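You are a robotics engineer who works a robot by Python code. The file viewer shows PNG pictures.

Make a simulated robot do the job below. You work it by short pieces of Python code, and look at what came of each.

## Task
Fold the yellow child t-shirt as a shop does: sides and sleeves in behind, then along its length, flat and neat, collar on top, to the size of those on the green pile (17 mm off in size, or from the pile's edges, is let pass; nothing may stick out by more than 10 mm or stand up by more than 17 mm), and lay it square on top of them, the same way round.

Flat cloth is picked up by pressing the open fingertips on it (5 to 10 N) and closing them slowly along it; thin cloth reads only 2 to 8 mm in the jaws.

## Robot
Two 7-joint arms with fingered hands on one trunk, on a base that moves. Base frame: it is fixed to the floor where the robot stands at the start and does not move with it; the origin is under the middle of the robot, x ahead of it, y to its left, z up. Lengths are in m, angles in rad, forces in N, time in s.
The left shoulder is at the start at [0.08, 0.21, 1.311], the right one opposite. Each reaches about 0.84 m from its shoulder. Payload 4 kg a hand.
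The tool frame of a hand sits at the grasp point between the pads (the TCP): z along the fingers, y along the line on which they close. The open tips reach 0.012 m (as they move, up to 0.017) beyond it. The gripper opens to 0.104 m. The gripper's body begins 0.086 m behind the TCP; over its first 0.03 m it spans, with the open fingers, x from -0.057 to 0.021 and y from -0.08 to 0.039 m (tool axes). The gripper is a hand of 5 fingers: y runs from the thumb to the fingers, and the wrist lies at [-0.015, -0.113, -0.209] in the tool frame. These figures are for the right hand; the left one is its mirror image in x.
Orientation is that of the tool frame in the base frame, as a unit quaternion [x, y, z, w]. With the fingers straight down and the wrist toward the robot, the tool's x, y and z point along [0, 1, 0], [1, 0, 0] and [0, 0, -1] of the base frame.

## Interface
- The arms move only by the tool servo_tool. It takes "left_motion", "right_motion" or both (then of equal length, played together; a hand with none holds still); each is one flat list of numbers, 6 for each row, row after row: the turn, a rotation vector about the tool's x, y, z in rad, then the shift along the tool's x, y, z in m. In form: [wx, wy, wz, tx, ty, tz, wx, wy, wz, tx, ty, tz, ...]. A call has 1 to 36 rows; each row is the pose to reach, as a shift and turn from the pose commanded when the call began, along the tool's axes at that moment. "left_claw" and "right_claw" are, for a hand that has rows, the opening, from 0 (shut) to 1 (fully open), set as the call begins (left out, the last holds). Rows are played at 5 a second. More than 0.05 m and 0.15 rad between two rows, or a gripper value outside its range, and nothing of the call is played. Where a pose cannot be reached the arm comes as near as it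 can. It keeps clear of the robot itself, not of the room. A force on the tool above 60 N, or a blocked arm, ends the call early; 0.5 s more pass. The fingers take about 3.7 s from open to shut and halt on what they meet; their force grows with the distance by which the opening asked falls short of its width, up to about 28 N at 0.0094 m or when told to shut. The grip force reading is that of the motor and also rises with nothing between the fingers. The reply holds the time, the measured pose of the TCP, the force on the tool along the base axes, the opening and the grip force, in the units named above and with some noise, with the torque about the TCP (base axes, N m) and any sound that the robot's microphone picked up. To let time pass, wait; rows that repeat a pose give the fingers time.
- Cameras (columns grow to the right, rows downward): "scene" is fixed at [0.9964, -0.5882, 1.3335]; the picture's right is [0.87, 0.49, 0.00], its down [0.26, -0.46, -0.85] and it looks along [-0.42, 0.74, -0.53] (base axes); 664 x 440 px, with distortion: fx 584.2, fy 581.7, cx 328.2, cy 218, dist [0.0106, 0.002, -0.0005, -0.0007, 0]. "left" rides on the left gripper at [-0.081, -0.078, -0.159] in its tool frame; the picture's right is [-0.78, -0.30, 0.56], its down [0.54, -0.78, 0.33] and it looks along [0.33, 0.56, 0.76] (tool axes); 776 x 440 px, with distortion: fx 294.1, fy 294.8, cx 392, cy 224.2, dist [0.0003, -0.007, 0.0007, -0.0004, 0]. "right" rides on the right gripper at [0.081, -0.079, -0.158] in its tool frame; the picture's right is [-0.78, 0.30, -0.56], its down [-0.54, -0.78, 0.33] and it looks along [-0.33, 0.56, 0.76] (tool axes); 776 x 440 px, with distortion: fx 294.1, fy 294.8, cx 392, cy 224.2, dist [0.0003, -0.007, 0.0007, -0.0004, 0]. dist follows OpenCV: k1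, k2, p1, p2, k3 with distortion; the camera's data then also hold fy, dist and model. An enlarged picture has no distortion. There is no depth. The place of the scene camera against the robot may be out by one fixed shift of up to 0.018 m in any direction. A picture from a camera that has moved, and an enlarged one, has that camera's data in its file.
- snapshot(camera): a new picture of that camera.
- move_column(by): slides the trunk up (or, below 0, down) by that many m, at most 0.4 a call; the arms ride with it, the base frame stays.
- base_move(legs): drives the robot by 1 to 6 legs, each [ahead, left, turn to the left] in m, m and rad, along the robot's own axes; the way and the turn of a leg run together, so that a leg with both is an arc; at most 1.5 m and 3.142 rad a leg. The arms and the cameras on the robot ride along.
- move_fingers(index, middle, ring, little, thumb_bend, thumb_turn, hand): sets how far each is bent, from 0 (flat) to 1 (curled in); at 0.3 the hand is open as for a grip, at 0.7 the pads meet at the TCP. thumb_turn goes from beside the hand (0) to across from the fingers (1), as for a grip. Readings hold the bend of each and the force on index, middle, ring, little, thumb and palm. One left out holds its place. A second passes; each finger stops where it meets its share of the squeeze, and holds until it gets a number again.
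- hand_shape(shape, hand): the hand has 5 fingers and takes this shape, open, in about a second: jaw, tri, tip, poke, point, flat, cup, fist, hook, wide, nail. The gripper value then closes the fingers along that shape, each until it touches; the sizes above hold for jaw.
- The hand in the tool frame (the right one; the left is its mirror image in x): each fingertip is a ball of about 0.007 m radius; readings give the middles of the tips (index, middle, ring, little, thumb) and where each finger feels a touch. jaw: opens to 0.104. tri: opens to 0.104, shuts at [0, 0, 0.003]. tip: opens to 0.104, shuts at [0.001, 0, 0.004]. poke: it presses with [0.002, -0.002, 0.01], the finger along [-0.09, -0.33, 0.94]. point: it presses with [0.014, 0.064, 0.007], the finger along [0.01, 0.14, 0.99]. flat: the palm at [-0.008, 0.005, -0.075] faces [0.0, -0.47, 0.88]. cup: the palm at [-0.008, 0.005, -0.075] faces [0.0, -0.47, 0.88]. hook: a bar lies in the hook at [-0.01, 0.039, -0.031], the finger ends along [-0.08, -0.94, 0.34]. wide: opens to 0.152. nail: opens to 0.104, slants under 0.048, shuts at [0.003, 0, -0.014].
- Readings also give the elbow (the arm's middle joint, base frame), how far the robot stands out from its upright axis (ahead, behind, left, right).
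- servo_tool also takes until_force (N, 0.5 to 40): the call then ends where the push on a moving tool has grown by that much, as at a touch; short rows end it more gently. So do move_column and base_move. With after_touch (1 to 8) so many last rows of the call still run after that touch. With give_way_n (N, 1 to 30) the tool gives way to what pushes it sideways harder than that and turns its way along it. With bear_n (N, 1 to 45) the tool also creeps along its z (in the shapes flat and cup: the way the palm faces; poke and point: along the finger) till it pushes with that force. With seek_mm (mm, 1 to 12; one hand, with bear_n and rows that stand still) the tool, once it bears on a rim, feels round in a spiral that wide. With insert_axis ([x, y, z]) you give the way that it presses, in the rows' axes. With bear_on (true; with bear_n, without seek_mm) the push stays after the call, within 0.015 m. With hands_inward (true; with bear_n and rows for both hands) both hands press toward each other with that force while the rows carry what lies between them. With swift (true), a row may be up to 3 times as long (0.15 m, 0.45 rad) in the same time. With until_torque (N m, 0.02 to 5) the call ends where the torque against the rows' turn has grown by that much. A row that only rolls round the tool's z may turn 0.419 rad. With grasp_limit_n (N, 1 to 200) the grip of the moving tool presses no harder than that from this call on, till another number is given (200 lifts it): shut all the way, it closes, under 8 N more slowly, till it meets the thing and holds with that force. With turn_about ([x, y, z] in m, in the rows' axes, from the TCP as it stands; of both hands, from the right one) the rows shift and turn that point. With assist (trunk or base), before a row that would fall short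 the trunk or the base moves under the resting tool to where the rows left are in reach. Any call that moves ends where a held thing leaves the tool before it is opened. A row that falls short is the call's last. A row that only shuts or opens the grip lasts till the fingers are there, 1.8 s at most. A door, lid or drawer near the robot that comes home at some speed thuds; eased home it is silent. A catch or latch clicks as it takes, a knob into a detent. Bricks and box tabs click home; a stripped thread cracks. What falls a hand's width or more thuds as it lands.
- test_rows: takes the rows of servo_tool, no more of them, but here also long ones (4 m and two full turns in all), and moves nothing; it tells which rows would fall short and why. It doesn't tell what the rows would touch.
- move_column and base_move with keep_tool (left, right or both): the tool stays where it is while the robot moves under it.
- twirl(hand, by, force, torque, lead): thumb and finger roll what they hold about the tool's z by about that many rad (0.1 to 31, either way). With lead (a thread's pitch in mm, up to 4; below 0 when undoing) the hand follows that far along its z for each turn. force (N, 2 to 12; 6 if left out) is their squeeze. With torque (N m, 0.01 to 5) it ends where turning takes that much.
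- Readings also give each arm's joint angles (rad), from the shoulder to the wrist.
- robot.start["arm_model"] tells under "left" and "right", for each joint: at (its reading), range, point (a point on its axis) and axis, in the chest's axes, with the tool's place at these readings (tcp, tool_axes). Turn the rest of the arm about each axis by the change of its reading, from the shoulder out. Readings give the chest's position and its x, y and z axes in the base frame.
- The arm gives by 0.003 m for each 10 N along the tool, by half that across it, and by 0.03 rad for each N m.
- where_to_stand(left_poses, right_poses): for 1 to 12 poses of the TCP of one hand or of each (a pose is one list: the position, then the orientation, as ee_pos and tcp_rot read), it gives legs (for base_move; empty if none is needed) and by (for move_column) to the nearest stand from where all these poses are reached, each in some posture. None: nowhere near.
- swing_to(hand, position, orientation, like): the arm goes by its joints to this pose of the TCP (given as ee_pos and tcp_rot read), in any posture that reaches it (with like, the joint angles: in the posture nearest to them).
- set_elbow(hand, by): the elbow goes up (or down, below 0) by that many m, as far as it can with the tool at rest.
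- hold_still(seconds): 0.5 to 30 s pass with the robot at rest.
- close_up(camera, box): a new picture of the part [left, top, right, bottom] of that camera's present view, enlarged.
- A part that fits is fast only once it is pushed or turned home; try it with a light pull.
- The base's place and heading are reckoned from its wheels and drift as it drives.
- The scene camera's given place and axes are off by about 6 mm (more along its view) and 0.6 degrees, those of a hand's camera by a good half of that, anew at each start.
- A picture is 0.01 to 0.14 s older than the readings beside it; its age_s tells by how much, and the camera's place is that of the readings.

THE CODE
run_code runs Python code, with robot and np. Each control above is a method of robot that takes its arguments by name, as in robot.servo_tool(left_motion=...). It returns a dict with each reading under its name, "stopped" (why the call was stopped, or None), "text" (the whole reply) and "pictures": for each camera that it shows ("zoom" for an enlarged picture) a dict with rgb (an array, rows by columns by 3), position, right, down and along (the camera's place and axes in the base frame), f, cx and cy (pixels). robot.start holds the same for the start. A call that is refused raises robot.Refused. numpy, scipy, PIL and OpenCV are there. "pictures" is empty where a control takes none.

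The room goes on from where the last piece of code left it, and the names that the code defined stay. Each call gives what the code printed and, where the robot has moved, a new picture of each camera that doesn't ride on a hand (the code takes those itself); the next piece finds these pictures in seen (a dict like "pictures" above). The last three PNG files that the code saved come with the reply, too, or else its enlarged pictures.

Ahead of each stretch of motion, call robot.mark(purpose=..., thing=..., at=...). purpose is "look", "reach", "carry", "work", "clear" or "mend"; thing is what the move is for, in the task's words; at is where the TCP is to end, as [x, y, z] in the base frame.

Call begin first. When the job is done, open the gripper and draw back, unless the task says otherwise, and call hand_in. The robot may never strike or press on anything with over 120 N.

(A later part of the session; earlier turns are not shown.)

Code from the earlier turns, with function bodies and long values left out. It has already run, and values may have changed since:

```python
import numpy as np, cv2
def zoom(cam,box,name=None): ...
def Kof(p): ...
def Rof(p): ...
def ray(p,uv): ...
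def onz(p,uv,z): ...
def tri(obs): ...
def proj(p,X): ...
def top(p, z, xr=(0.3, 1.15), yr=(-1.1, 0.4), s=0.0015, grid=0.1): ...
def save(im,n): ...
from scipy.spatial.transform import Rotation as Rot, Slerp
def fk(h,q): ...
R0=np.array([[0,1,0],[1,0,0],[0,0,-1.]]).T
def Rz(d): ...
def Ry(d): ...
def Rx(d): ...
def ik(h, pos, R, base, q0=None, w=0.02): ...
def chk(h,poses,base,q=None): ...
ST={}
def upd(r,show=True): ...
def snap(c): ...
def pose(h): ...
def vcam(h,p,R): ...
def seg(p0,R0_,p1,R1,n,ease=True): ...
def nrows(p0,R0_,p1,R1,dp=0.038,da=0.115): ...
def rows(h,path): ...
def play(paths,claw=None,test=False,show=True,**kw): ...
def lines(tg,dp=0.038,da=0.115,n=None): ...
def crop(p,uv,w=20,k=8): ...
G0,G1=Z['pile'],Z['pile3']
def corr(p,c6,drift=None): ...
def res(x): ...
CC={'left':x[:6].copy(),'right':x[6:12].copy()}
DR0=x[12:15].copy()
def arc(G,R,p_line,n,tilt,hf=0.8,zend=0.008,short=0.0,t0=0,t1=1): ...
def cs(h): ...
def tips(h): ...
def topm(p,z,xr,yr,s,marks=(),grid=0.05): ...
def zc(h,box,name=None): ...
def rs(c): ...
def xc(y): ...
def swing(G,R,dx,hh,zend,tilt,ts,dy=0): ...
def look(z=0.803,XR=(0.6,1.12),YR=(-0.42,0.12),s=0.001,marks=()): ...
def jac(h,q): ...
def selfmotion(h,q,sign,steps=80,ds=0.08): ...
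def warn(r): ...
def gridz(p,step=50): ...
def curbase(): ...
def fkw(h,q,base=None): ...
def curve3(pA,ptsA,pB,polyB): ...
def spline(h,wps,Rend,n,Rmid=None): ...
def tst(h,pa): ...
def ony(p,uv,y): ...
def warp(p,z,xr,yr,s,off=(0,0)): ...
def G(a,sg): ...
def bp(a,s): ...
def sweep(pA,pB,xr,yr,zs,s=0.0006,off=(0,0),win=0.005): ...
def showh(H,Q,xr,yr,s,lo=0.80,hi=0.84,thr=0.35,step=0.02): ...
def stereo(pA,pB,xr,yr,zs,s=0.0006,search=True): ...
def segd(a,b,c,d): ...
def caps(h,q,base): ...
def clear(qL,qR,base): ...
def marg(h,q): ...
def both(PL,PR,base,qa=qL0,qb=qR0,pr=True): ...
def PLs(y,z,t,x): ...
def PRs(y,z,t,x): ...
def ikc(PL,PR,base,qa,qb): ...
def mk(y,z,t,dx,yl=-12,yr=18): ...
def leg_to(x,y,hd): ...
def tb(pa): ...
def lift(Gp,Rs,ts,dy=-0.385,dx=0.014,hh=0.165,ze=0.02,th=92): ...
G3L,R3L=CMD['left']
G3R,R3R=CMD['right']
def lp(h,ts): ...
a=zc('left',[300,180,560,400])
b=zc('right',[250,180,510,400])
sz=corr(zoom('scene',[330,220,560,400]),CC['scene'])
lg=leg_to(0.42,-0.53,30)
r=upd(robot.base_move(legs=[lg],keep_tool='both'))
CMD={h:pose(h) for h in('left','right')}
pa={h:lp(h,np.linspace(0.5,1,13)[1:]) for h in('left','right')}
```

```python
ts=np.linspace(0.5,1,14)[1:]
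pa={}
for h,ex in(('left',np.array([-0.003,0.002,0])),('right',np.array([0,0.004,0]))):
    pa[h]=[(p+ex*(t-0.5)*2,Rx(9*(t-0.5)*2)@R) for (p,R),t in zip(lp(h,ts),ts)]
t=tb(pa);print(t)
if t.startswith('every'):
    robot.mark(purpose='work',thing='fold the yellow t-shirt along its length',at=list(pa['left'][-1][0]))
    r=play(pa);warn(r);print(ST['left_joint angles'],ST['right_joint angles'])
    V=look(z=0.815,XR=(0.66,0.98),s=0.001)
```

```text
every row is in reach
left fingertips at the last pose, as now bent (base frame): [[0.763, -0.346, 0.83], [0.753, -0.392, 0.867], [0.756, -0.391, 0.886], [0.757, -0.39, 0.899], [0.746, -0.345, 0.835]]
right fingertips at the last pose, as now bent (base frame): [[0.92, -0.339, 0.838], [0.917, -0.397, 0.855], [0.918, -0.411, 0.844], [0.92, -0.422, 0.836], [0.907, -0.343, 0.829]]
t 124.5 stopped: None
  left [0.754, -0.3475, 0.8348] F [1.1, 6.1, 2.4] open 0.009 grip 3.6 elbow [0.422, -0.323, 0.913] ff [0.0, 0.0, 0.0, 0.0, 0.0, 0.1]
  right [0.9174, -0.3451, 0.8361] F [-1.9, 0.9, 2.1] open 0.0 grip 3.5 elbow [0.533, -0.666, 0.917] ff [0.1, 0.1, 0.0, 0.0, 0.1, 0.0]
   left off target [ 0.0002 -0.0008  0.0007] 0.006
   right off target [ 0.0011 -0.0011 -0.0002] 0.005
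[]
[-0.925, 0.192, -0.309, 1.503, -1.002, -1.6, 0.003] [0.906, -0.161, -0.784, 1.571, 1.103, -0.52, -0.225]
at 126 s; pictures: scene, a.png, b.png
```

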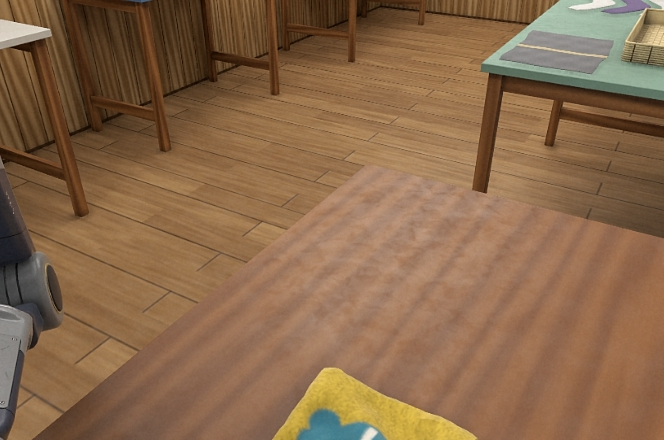

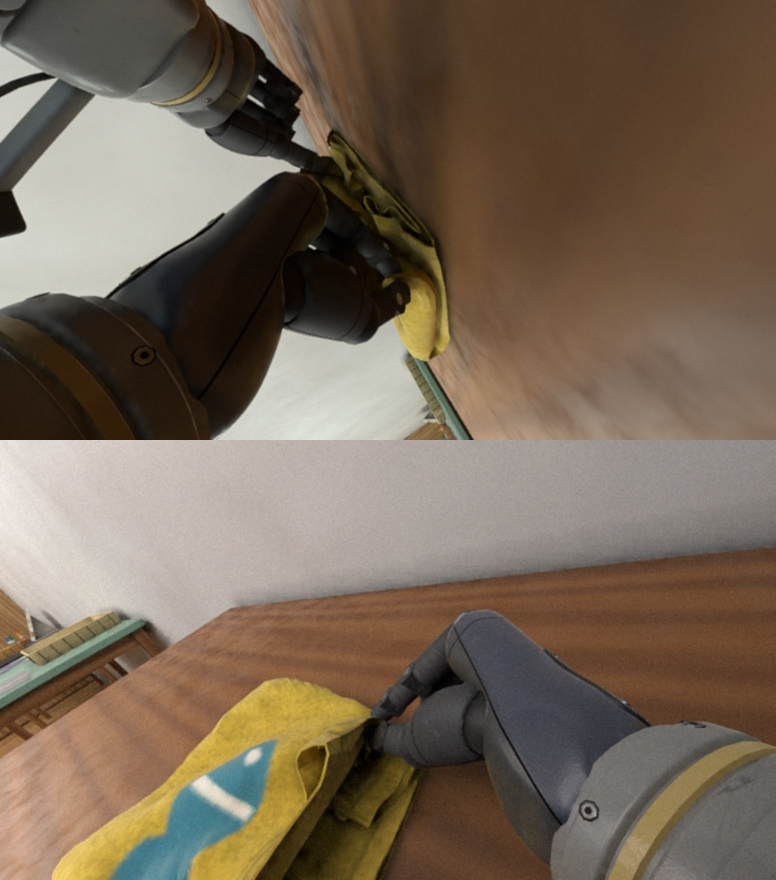

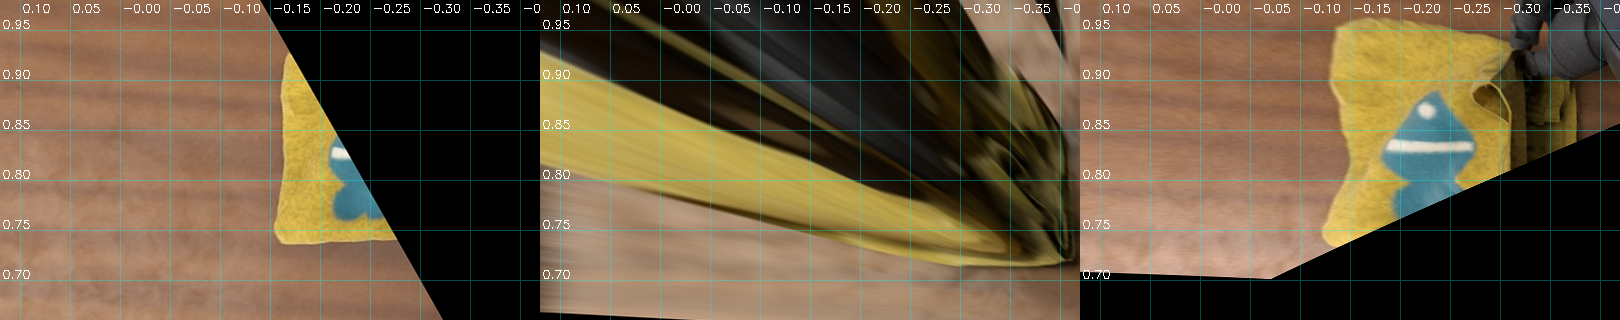

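```python
print(V['left']['position'],V['right']['position'])
a=zc('left',[290,110,490,380]);b=zc('right',[180,220,460,439]);sz=corr(zoom('scene',[260,350,490,439]),CC['scene'])
save(np.vstack([gridz(a),gridz(b)]),'a.png');save(gridz(sz),'c.png')
print(clear(np.array(ST['left_joint angles']),np.array(ST['right_joint angles']),curbase()))
```

```text
[ 0.6548 -0.5148  0.8494] [ 0.8212 -0.4595  0.9675]
((np.float64(0.008), 'wrist', 'fore'), (np.float64(0.001), 'Rfing'))
at 126 s; pictures: a.png, c.png
```

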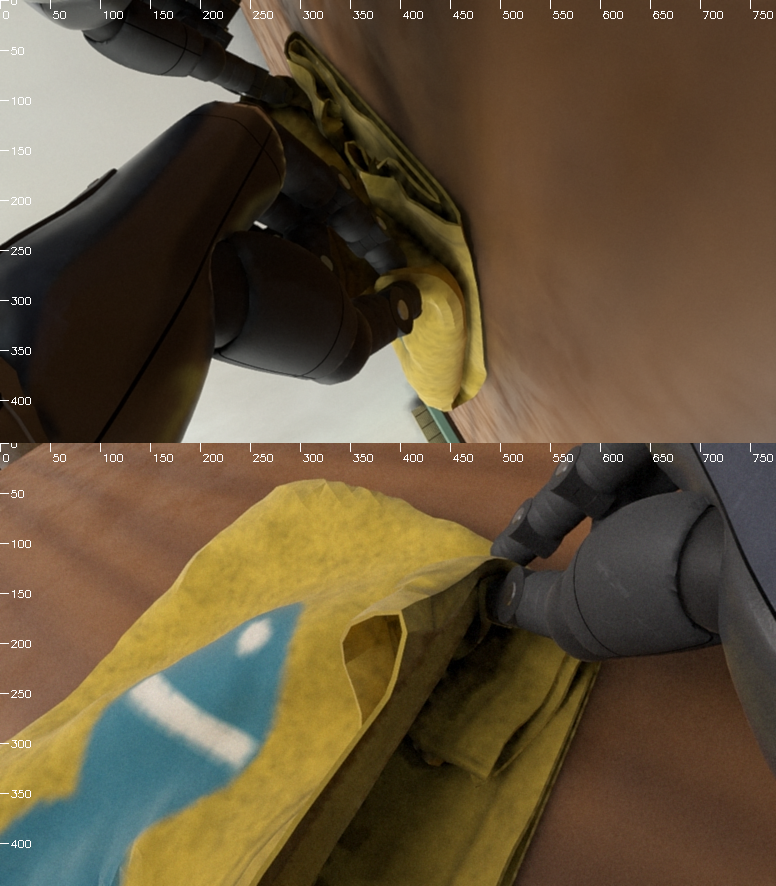

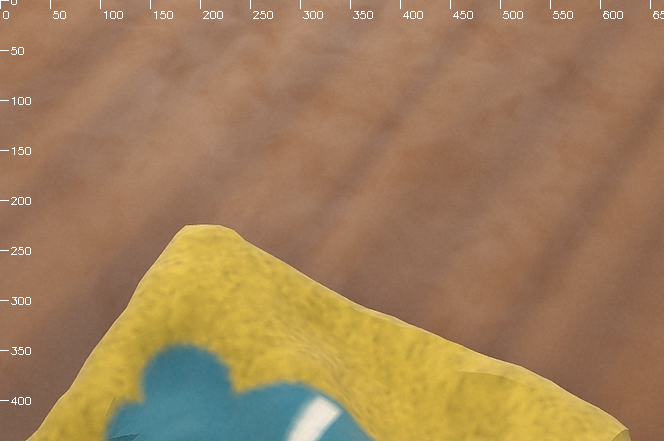

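```python
b2=zc('right',[30,330,230,439]);save(gridz(b2),'a.png')
print('near nose',tri([(sz,(205,226)),(a,(432,408))]),tri([(sz,(205,226)),(V['right'],(57,424))]))
for z in(0.815,0.825,0.835,0.845): print(z,'scene',[np.round(onz(sz,uv,z)[:2],3) for uv in[(205,226),(400,318),(625,430)]],'right',[np.round(onz(b,uv,z)[:2],3) for uv in[(275,45),(180,140),(0,300)]],np.round(onz(V['right'],(57,424),z)[:2],3))
print('hem far',onz(b,(598,222),0.804),onz(a,(292,33),0.808),'hem near',ony(a,(462,222),-0.376))
print(tips('left')[[0,4]],tips('right')[[0,4]])
```

```text
near nose (array([ 0.7514, -0.1732,  0.8364]), [0.0038, 0.0038]) (array([ 0.7537, -0.1763,  0.8376]), [0.002, 0.002])
0.815 scene [array([ 0.745, -0.158]), array([ 0.835, -0.162]), array([ 0.928, -0.169])] right [array([ 0.95 , -0.137]), array([ 0.88 , -0.144]), array([ 0.792, -0.14 ])] [ 0.739 -0.125]
0.825 scene [array([ 0.75 , -0.166]), array([ 0.838, -0.17 ]), array([ 0.929, -0.177])] right [array([ 0.942, -0.159]), array([ 0.876, -0.165]), array([ 0.794, -0.161])] [ 0.745 -0.147]
0.835 scene [array([ 0.755, -0.175]), array([ 0.841, -0.179]), array([ 0.93 , -0.185])] right [array([ 0.933, -0.18 ]), array([ 0.872, -0.186]), array([ 0.796, -0.182])] [ 0.75  -0.169]
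0.845 scene [array([ 0.76 , -0.183]), array([ 0.844, -0.187]), array([ 0.932, -0.193])] right [array([ 0.925, -0.201]), array([ 0.868, -0.206]), array([ 0.798, -0.203])] [ 0.755 -0.191]
hem far [ 0.905  -0.3695  0.804 ] [ 0.8981 -0.3735  0.808 ] hem near [ 0.7381 -0.376   0.8044]
[[ 0.7634 -0.3462  0.8306]
 [ 0.745  -0.3448  0.8342]] [[ 0.9197 -0.3399  0.8384]
 [ 0.9067 -0.3438  0.8288]]
at 126 s; pictures: a.png
```

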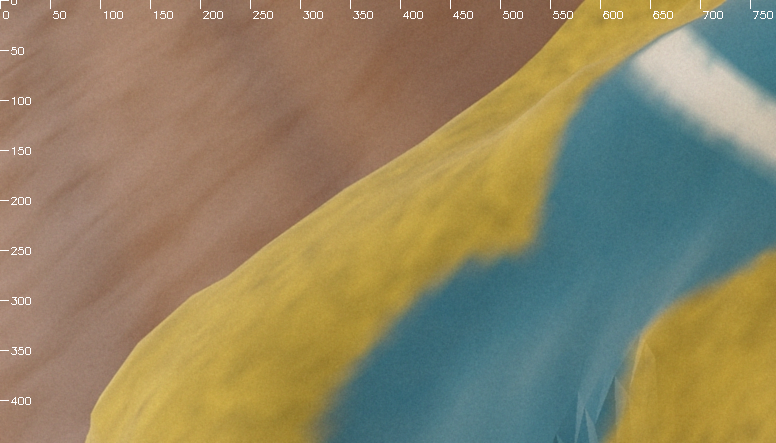

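```python
pL,RLm=CMD['left'];pR,RRm=CMD['right']
pa={'left':seg(pL,RLm,pL+[-0.002,-0.010,-0.005],RLm,3),'right':seg(pR,RRm,pR+[0,-0.007,-0.002],RRm,3)}
print(tb(pa).split('\n')[0])
r=play(pa);warn(r)
robot.mark(purpose='clear',thing='shoulders of the yellow t-shirt',at=[0.74,-0.40,0.90])
pL,RLm=CMD['left'];pR,RRm=CMD['right']
pa={'left':[(pL,RLm)]*3+spline('left',[pL+[-0.002,-0.022,0.008],pL+[-0.008,-0.04,0.035],pL+[-0.015,-0.04,0.075]],Rx(-30)@RLm,7),
    'right':[(pR,RRm)]*3+spline('right',[pR+[0.002,-0.022,0.008],pR+[0.008,-0.04,0.035],pR+[0.015,-0.04,0.075]],Rx(-30)@RRm,7)}
t=tb(pa);print(t.split('\n')[0])
r=play(pa,claw={'left':0.22,'right':0.22});warn(r);print(ST['left_joint angles'],ST['right_joint angles'])
V=look(z=0.825,XR=(0.66,0.98),s=0.001)
```

```text
every row is in reach
t 127.7 stopped: None
  left [0.7524, -0.357, 0.8296] F [1.2, 5.8, 1.9] open 0.009 grip 3.8 elbow [0.425, -0.325, 0.913] ff [0.1, 0.0, 0.1, 0.0, 0.1, 0.1]
  right [0.9173, -0.3514, 0.8345] F [-0.6, 1.9, 2.1] open 0.0 grip 3.8 elbow [0.53, -0.664, 0.918] ff [0.1, 0.0, 0.0, 0.1, 0.0, 0.0]
   left off target [ 0.0004  0.0005 -0.0002] 0.003
   right off target [-0.0001  0.0007  0.0004] 0.002
[]
every row is in reach
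t 131.7 stopped: None
  left [0.7377, -0.3966, 0.9057] F [1.7, 1.3, 0.8] open 0.0199 grip 0.1 elbow [0.442, -0.333, 0.916] ff [0.0, 0.0, 0.0, 0.1, 0.0, 0.1]
  right [0.9324, -0.3927, 0.9094] F [0.4, -1.0, -0.7] open 0.0238 grip 0.0 elbow [0.629, -0.7059, 0.913] ff [0.1, 0.1, 0.0, 0.0, 0.1, 0.0]
   left off target [0.0003 0.0004 0.0011] 0.011
   right off target [ 0.0001 -0.0013 -0.0001] 0.006
[]
[-0.922, 0.272, -0.22, 1.916, -0.59, -1.768, -0.068] [0.874, 0.176, -0.981, 1.953, 0.19, -1.133, 0.665]
at 132 s; pictures: scene, a.png, b.png
```

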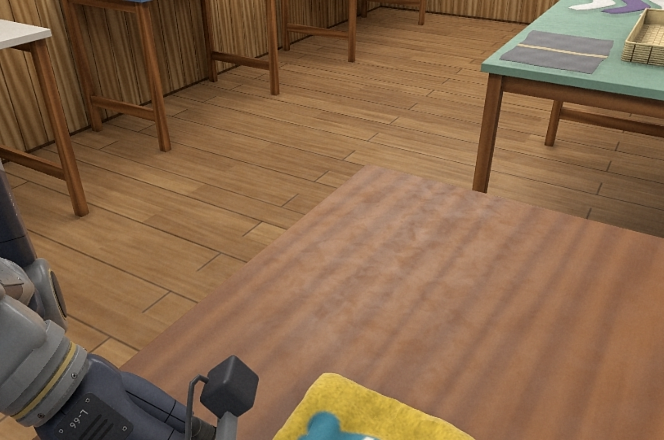

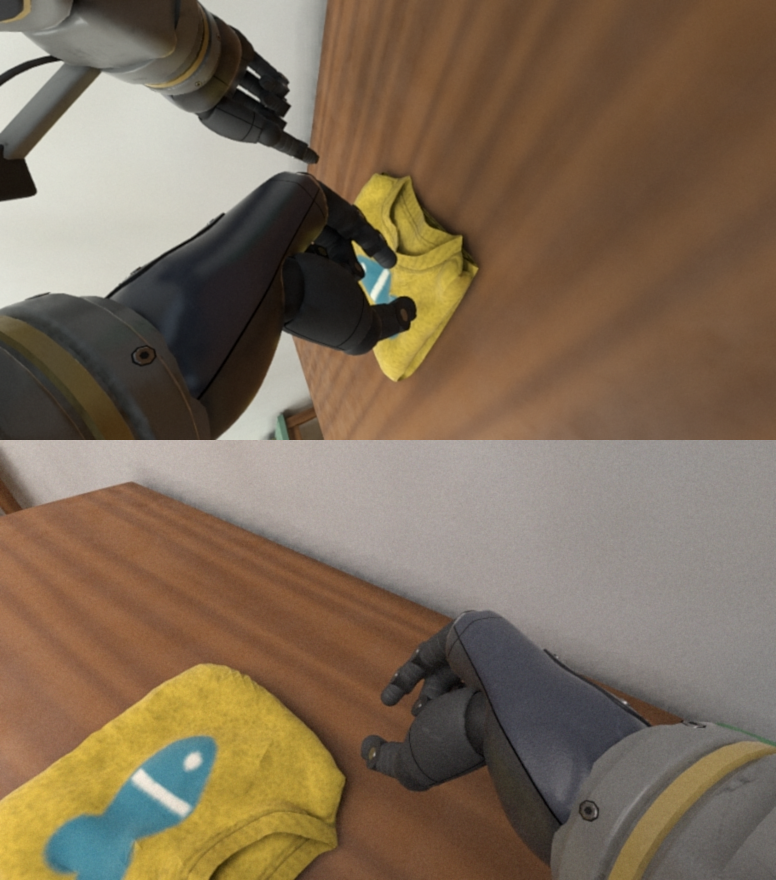

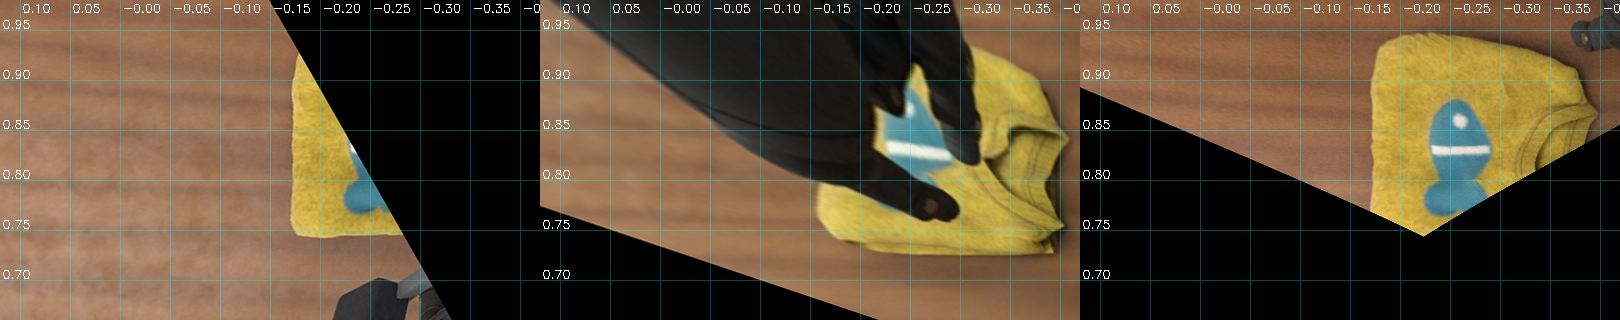

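```python
a=zc('left',[340,160,500,390]);b=zc('right',[60,200,380,439]);sz=corr(zoom('scene',[260,350,490,439]),CC['scene'])
save(np.vstack([gridz(a),gridz(b)]),'a.png')
xr,yr=(0.71,0.97),(-0.42,-0.14); zs=np.arange(0.796,0.86,0.001)
H,Q,C=stereo(b,sz,xr,yr,zs)
H2,Q2,C2=stereo(b,a,xr,yr,zs)
save(np.hstack([showh(H,Q,xr,yr,0.0006,hi=0.85),showh(H2,Q2,xr,yr,0.0006,hi=0.85),top(b,0.83,xr,yr,0.0006,0.02)]),'b.png')
print(a['position'],b['position'])
```

```text
offset 0.001 [0.019 0.02  0.022 0.028 0.044 0.063 0.064 0.049 0.036 0.027 0.021] dv 0.31939693389526463
offset 0.004000000000000001 [0.016 0.017 0.017 0.017 0.017 0.017 0.019 0.02  0.024 0.026 0.022] dv 1.437905855059093
[ 0.6375 -0.5341  1.002 ] [ 0.8364 -0.4277  1.0788]
at 132 s; pictures: a.png, b.png
```

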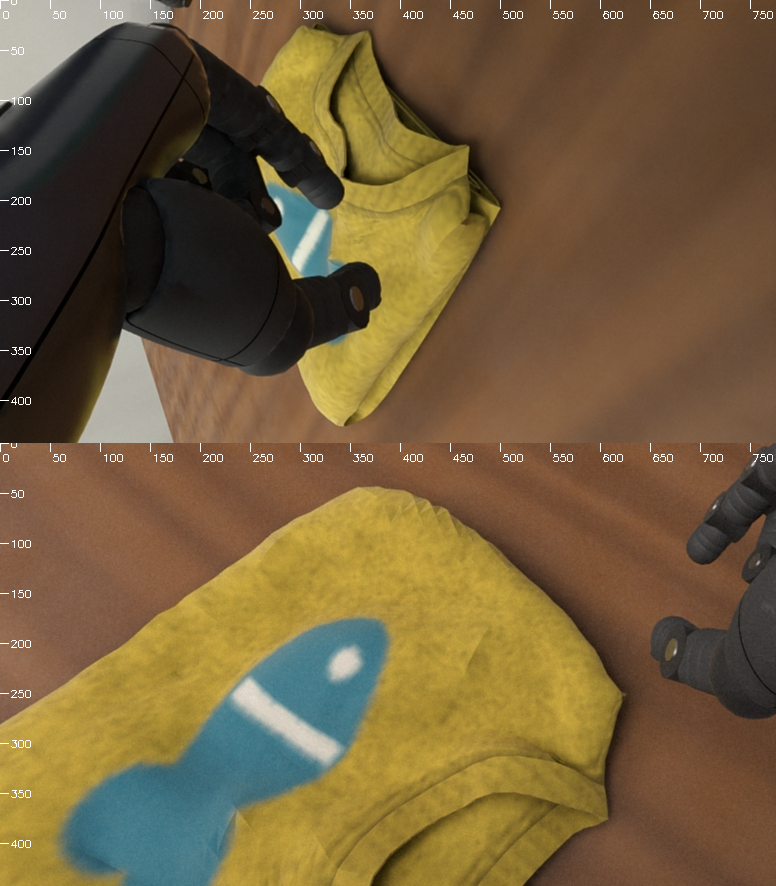

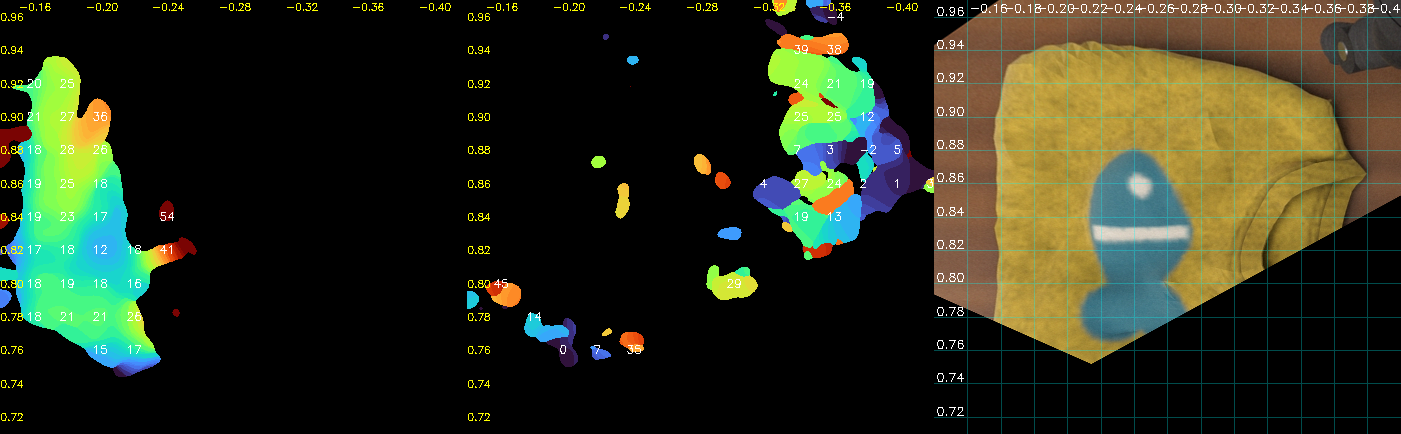

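```python
tR=(np.array([1.03,-0.37,0.97]),Rz(45)@R0); tL=(np.array([0.80,-0.15,0.97]),Rz(5)@R0)
pk=np.array([[0.735,-0.17,0.82],[0.945,-0.17,0.82],[0.92,-0.39,0.82],[0.74,-0.39,0.82]])
print(np.round(proj(vcam('right',*tR),pk)).tolist(),np.round(proj(vcam('left',*tL),pk)).tolist())
pa=lines({'left':tL,'right':tR},n=10)
t=tb(pa);print(t.split('\n')[0])
def tiles(h,box,nx_=2,ny_=2):
    l,t_,r_,b_=box;w=(r_-l)/nx_;hh=(b_-t_)/ny_
    return [zc(h,[int(l+i*w),int(t_+j*hh),int(min(775,l+(i+1)*w+4)),int(min(439,t_+(j+1)*hh+4))]) for i in range(nx_) for j in range(ny_)]
def boxfor(h,pts,m=10):
    uv=proj(cs(h),pts); return [int(max(0,uv[:,0].min()-m)),int(max(0,uv[:,1].min()-m)),int(min(775,uv[:,0].max()+m)),int(min(439,uv[:,1].max()+m))]
if t.startswith('every'):
    robot.mark(purpose='look',thing='folded yellow t-shirt',at=list(tR[0]))
    r=play({h:pa[h][:7] for h in pa},show=False);warn(r)
    A1={h:zc(h,boxfor(h,pk)) for h in('left','right')}
    r=play({h:pa[h][7:] for h in pa});warn(r)
    A2={h:zc(h,boxfor(h,pk)) for h in('left','right')}
    save(np.vstack([np.hstack([A[h]['rgb'] for h in A]) for A in(A1,A2)]),'a.png')
    xr,yr=(0.71,0.97),(-0.42,-0.14)
    save(np.hstack([top(A2[h],0.825,xr,yr,0.0005,0.02) for h in A2]),'b.png')
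    print([A[h]['position'] for A in(A1,A2) for h in A])
```

```text
[[-265.0, 137.0], [165.0, 134.0], [186.0, 378.0], [-269.0, 562.0]] [[521.0, 367.0], [446.0, 190.0], [654.0, 92.0], [836.0, 259.0]]
every row is in reach
[]
t 134.7 stopped: None
  left [0.7996, -0.1503, 0.9698] F [-1.3, -2.4, 1.8] open 0.0199 grip 0.1 elbow [0.538, -0.285, 0.955] ff [0.1, 0.0, 0.1, 0.0, 0.0, 0.1]
  right [1.0298, -0.3702, 0.9704] F [0.3, -0.2, -1.5] open 0.0238 grip 0.0 elbow [0.841, -0.701, 1.039] ff [0.1, 0.1, 0.0, 0.0, 0.0, 0.1]
   left off target [-0.0004 -0.0003 -0.0002] 0.001
   right off target [-0.0002 -0.0002  0.0004] 0.002
[]
[array([ 0.7049, -0.3201,  1.096 ]), array([ 0.8982, -0.3841,  1.1199]), array([ 0.7263, -0.2419,  1.1263]), array([ 0.9161, -0.3722,  1.132 ])]
at 135 s; pictures: scene, a.png, b.png
```

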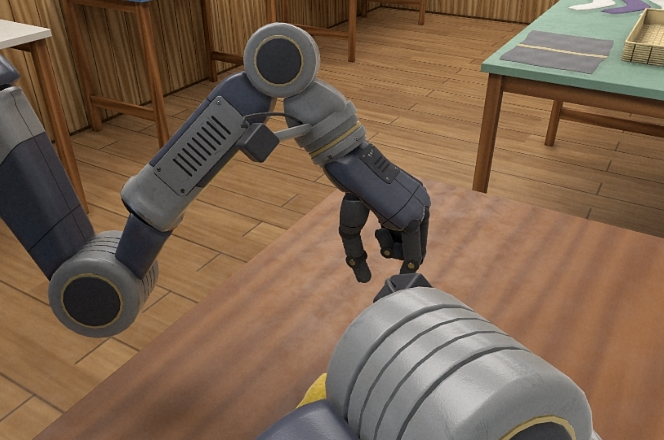

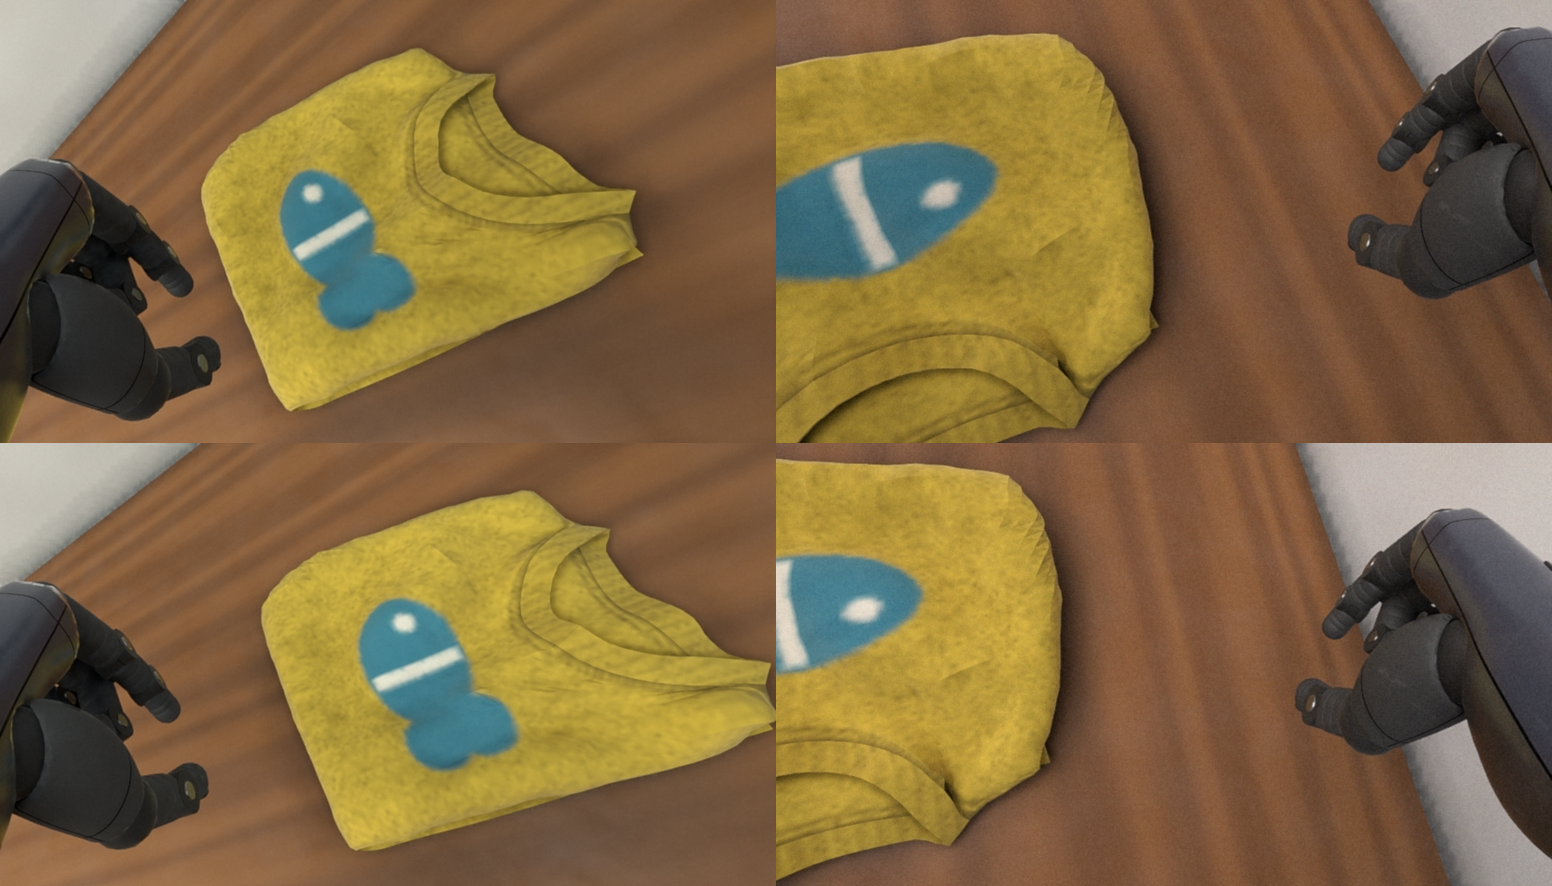

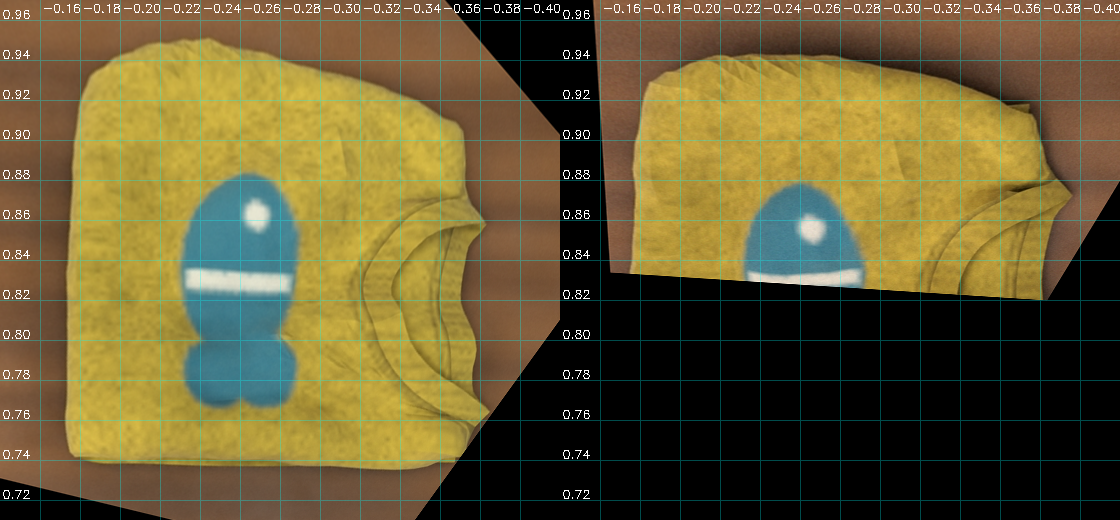

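```python
xr,yr=(0.70,0.98),(-0.42,-0.14); zs=np.arange(0.794,0.86,0.001)
H,Q,C=stereo(A1['left'],A2['left'],xr,yr,zs)
H2,Q2,C2=stereo(A2['left'],A1['right'],xr,yr,zs)
save(np.hstack([showh(H,Q,xr,yr,0.0006,hi=0.85),showh(H2,Q2,xr,yr,0.0006,hi=0.85)]),'a.png')
g0=corr(G0,CC['right'],DR0);g1=corr(G1,CC['left'])
save(np.hstack([top(g,0.847,(0.90,1.20),(-0.92,-0.64),0.0005,0.02) for g in(g0,g1)]),'b.png')
```

```text
offset 0.0 [0.088 0.103 0.129 0.192 0.344 0.424 0.301 0.205 0.175 0.164 0.155] dv 0.3017042275536306
offset 0.001 [0.046 0.046 0.046 0.048 0.056 0.082 0.104 0.083 0.055 0.047 0.042] dv 0.7521167170813932
at 135 s; pictures: a.png, b.png
```

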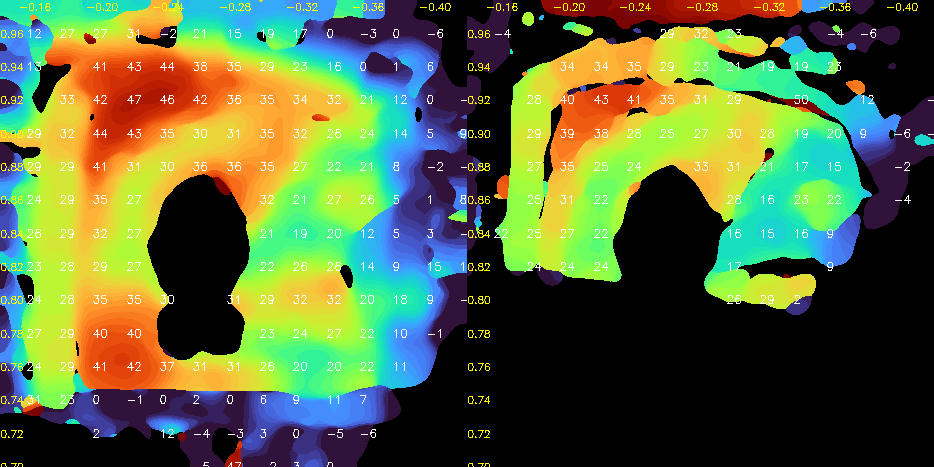

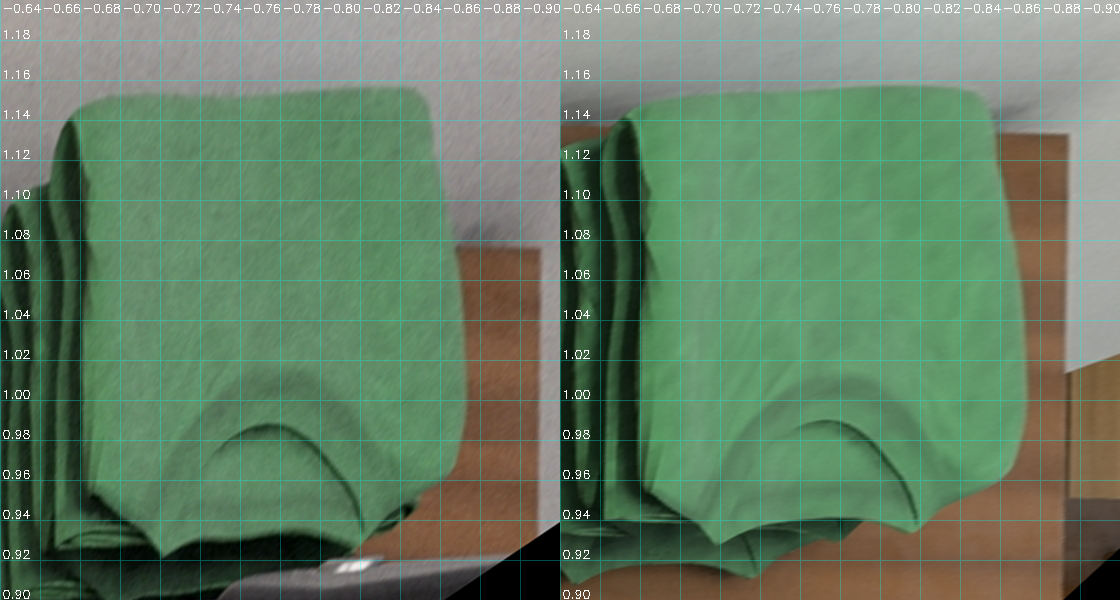

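```python
robot.mark(purpose='work',thing='press the folded yellow t-shirt flat',at=[0.73,-0.22,0.76])
r=upd(robot.hand_shape(shape='flat',hand='left'))
print(ST['left_fingertips'],ST['left_bend'])
CMD={h:pose(h) for h in('left','right')}
nP=np.array([0,-0.47,0.883]);dP=np.array([0,0.883,0.47])
T=np.array(ST['left_fingertips'])-np.array([0.008,0.005,-0.075])
print('along',T@dP,'depth',T@nP,'x',T[:,0])
zoom('scene',[280,120,520,300],'a.png');save(cs('left')['rgb'],'b.png')
```

```text
t 135.6 stopped: None
  left [0.7997, -0.1505, 0.9697] F [-1.5, -2.5, 1.8] open 0.0959 grip 0.2 elbow [0.538, -0.285, 0.955] ff [0.0, 0.1, 0.0, 0.1, 0.1, 0.1]
  right [1.0303, -0.3704, 0.9706] F [0.8, 0.0, -1.1] open 0.0238 grip 0.0 elbow [0.841, -0.701, 1.039] ff [0.0, 0.0, 0.1, 0.1, 0.1, 0.1]
[[-0.0108, 0.0921, -0.0209], [0.0118, 0.0992, -0.012], [0.0332, 0.0943, -0.0197], [0.057, 0.0686, -0.03], [-0.0465, 0.0538, -0.0473]] [0.04, 0.05, 0.04, 0.1, 0.32, 0.06]
along [0.1023 0.1128 0.1048 0.0773 0.0561] depth [0.0068 0.0114 0.0069 0.0098 0.0015] x [-0.0188  0.0038  0.0252  0.049  -0.0545]
at 136 s; pictures: scene, a.png, b.png
```

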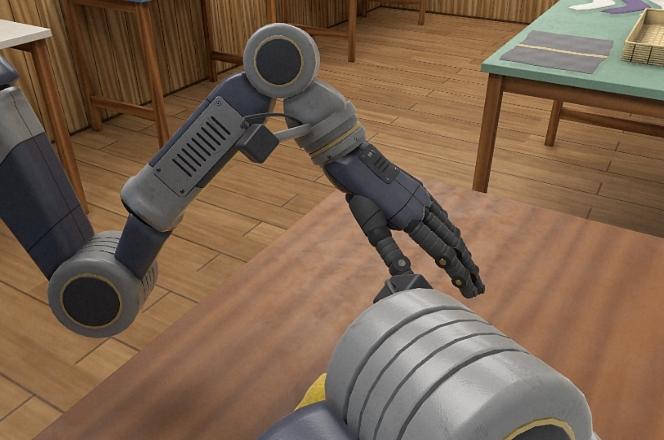

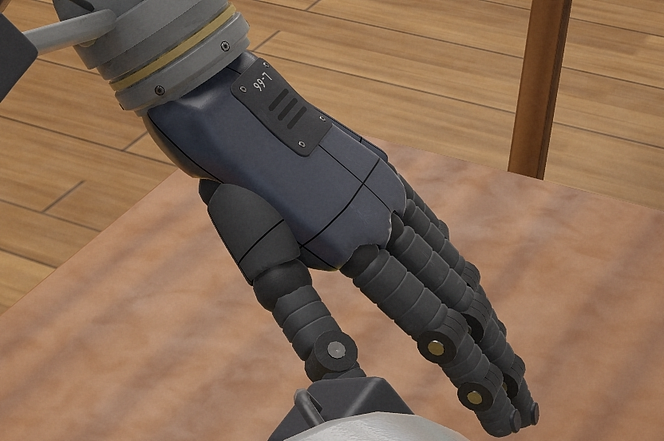

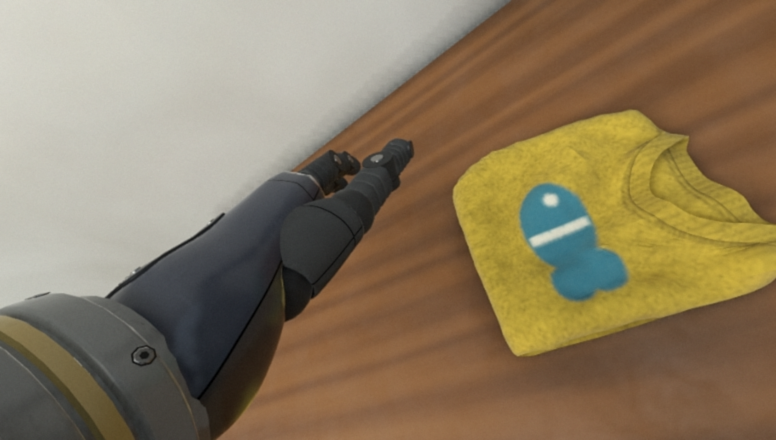

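```python
r=upd(robot.move_fingers(index=0,middle=0,ring=0,little=0,thumb_bend=0.28,hand='left'),False)
T=np.array(ST['left_fingertips'])-np.array([0.008,0.005,-0.075]);print('along',T@dP,'depth',T@nP,'x',T[:,0],ST['left_bend'])
CMD={h:pose(h) for h in('left','right')}
def flatpose(h,palm,yaw,pitch=0):
    R=Rz(yaw)@Ry(-28.03+pitch)@R0
    return np.array(palm,float)-R@np.array([0.008 if h=='left' else -0.008,0.005,-0.075]),R
f1=flatpose('left',(0.735,-0.225,0.865),3,2);f2=flatpose('left',(0.735,-0.225,0.812),3,2)
pa=seg(*CMD['left'],*f1,7)+seg(*f1,*f2,3)
print(robot.test_rows(left_motion=rows('left',pa))['text'])
q,e,_,el=ik('left',*f2,curbase(),np.array(ST['left_joint angles']));print(q,el,clear(q,np.array(ST['right_joint angles']),curbase()))
print({k:round(min(v[0][2],v[1][2])-v[2]-0.802,3) for k,v in caps('left',q,curbase()).items()})
```

```text
along [0.1038 0.1151 0.1052 0.0811 0.0423] depth [0.0019 0.002  0.0016 0.0008 0.004 ] x [-0.0199  0.0035  0.0257  0.0465 -0.0769] [0.0, 0.0, 0.0, 0.0, 0.33, 0.02]
every row is in reach
left fingertips at the last pose, as now bent (base frame): [[0.84, -0.24, 0.806], [0.85, -0.217, 0.806], [0.839, -0.195, 0.806], [0.813, -0.175, 0.808], [0.782, -0.301, 0.806]]
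[-0.3809 -0.259   0.2095  1.6024  0.8639 -0.383  -0.9156] [ 0.2884 -0.3306  0.9264] ((np.float64(0.31), 'upper', 'upper'), (np.float64(-0.044), 'Lfing'))
{'palm': np.float64(-0.031), 'fing': np.float64(-0.044), 'thumb': np.float64(-0.077), 'cam': np.float64(0.024), 'wrist': np.float64(0.021), 'fore': np.float64(0.034), 'upper': np.float64(0.069)}
at 137 s; pictures: scene
```

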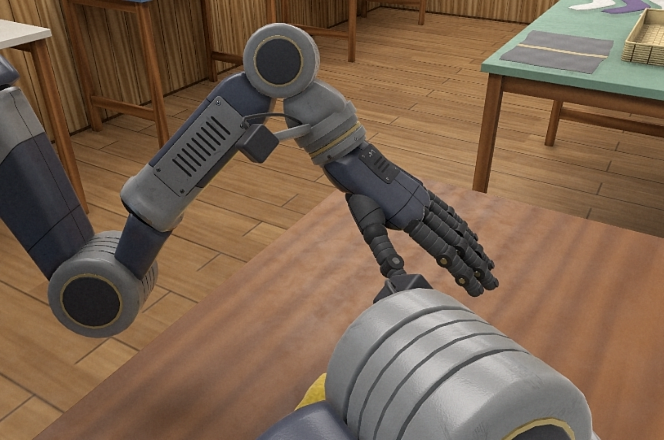

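```python
f1=flatpose('left',(0.735,-0.225,0.858),3,-1.5);f2=flatpose('left',(0.735,-0.225,0.813),3,-1.5)
r=play({'left':seg(*CMD['left'],*f1,7)});warn(r)
r=play({'left':seg(*f1,*f2,8,ease=False)},until_force=12);warn(r)
p,R=pose('left');print('palm',p+R@np.array([0.008,0.005,-0.075]),tips('left'),ST['left_bend'])
save(np.vstack([cs('left')['rgb'],cs('right')['rgb']]),'a.png')
```

```text
t 139.0 stopped: None
  left [0.7677, -0.2324, 0.79] F [-2.1, -0.5, 2.4] open 0.1303 grip 0.1 elbow [0.276, -0.318, 0.931] ff [0.0, 0.1, 0.1, 0.0, 0.0, 0.1]
  right [1.0302, -0.3702, 0.9706] F [1.2, 0.0, -0.9] open 0.0238 grip 0.1 elbow [0.841, -0.7, 1.039] ff [0.1, 0.1, 0.0, 0.0, 0.1, 0.0]
   left off target [-0.0003 -0.0011 -0.0003] 0.005
[]
t 141.4 stopped: None
  left [0.7681, -0.2316, 0.7484] F [-2.1, -2.2, 8.3] open 0.1521 grip 2.4 elbow [0.28, -0.304, 0.93] ff [0.0, 0.0, 0.1, 0.0, 4.6, 0.0]
  right [1.0296, -0.3705, 0.9709] F [1.2, 0.0, -1.0] open 0.0238 grip 0.0 elbow [0.841, -0.7, 1.039] ff [0.0, 0.0, 0.0, 0.0, 0.0, 0.1]
   left off target [ 0.0001 -0.0003  0.0031] 0.011
[]
palm [ 0.7351 -0.2245  0.8161] [[ 0.8401 -0.2392  0.8183]
 [ 0.8498 -0.2157  0.8175]
 [ 0.8394 -0.1942  0.817 ]
 [ 0.8139 -0.1741  0.8169]
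 [ 0.7096 -0.3422  0.8075]] [0.0, 0.0, 0.0, 0.0, 0.33, 0.03]
at 143 s; pictures: scene, a.png
```

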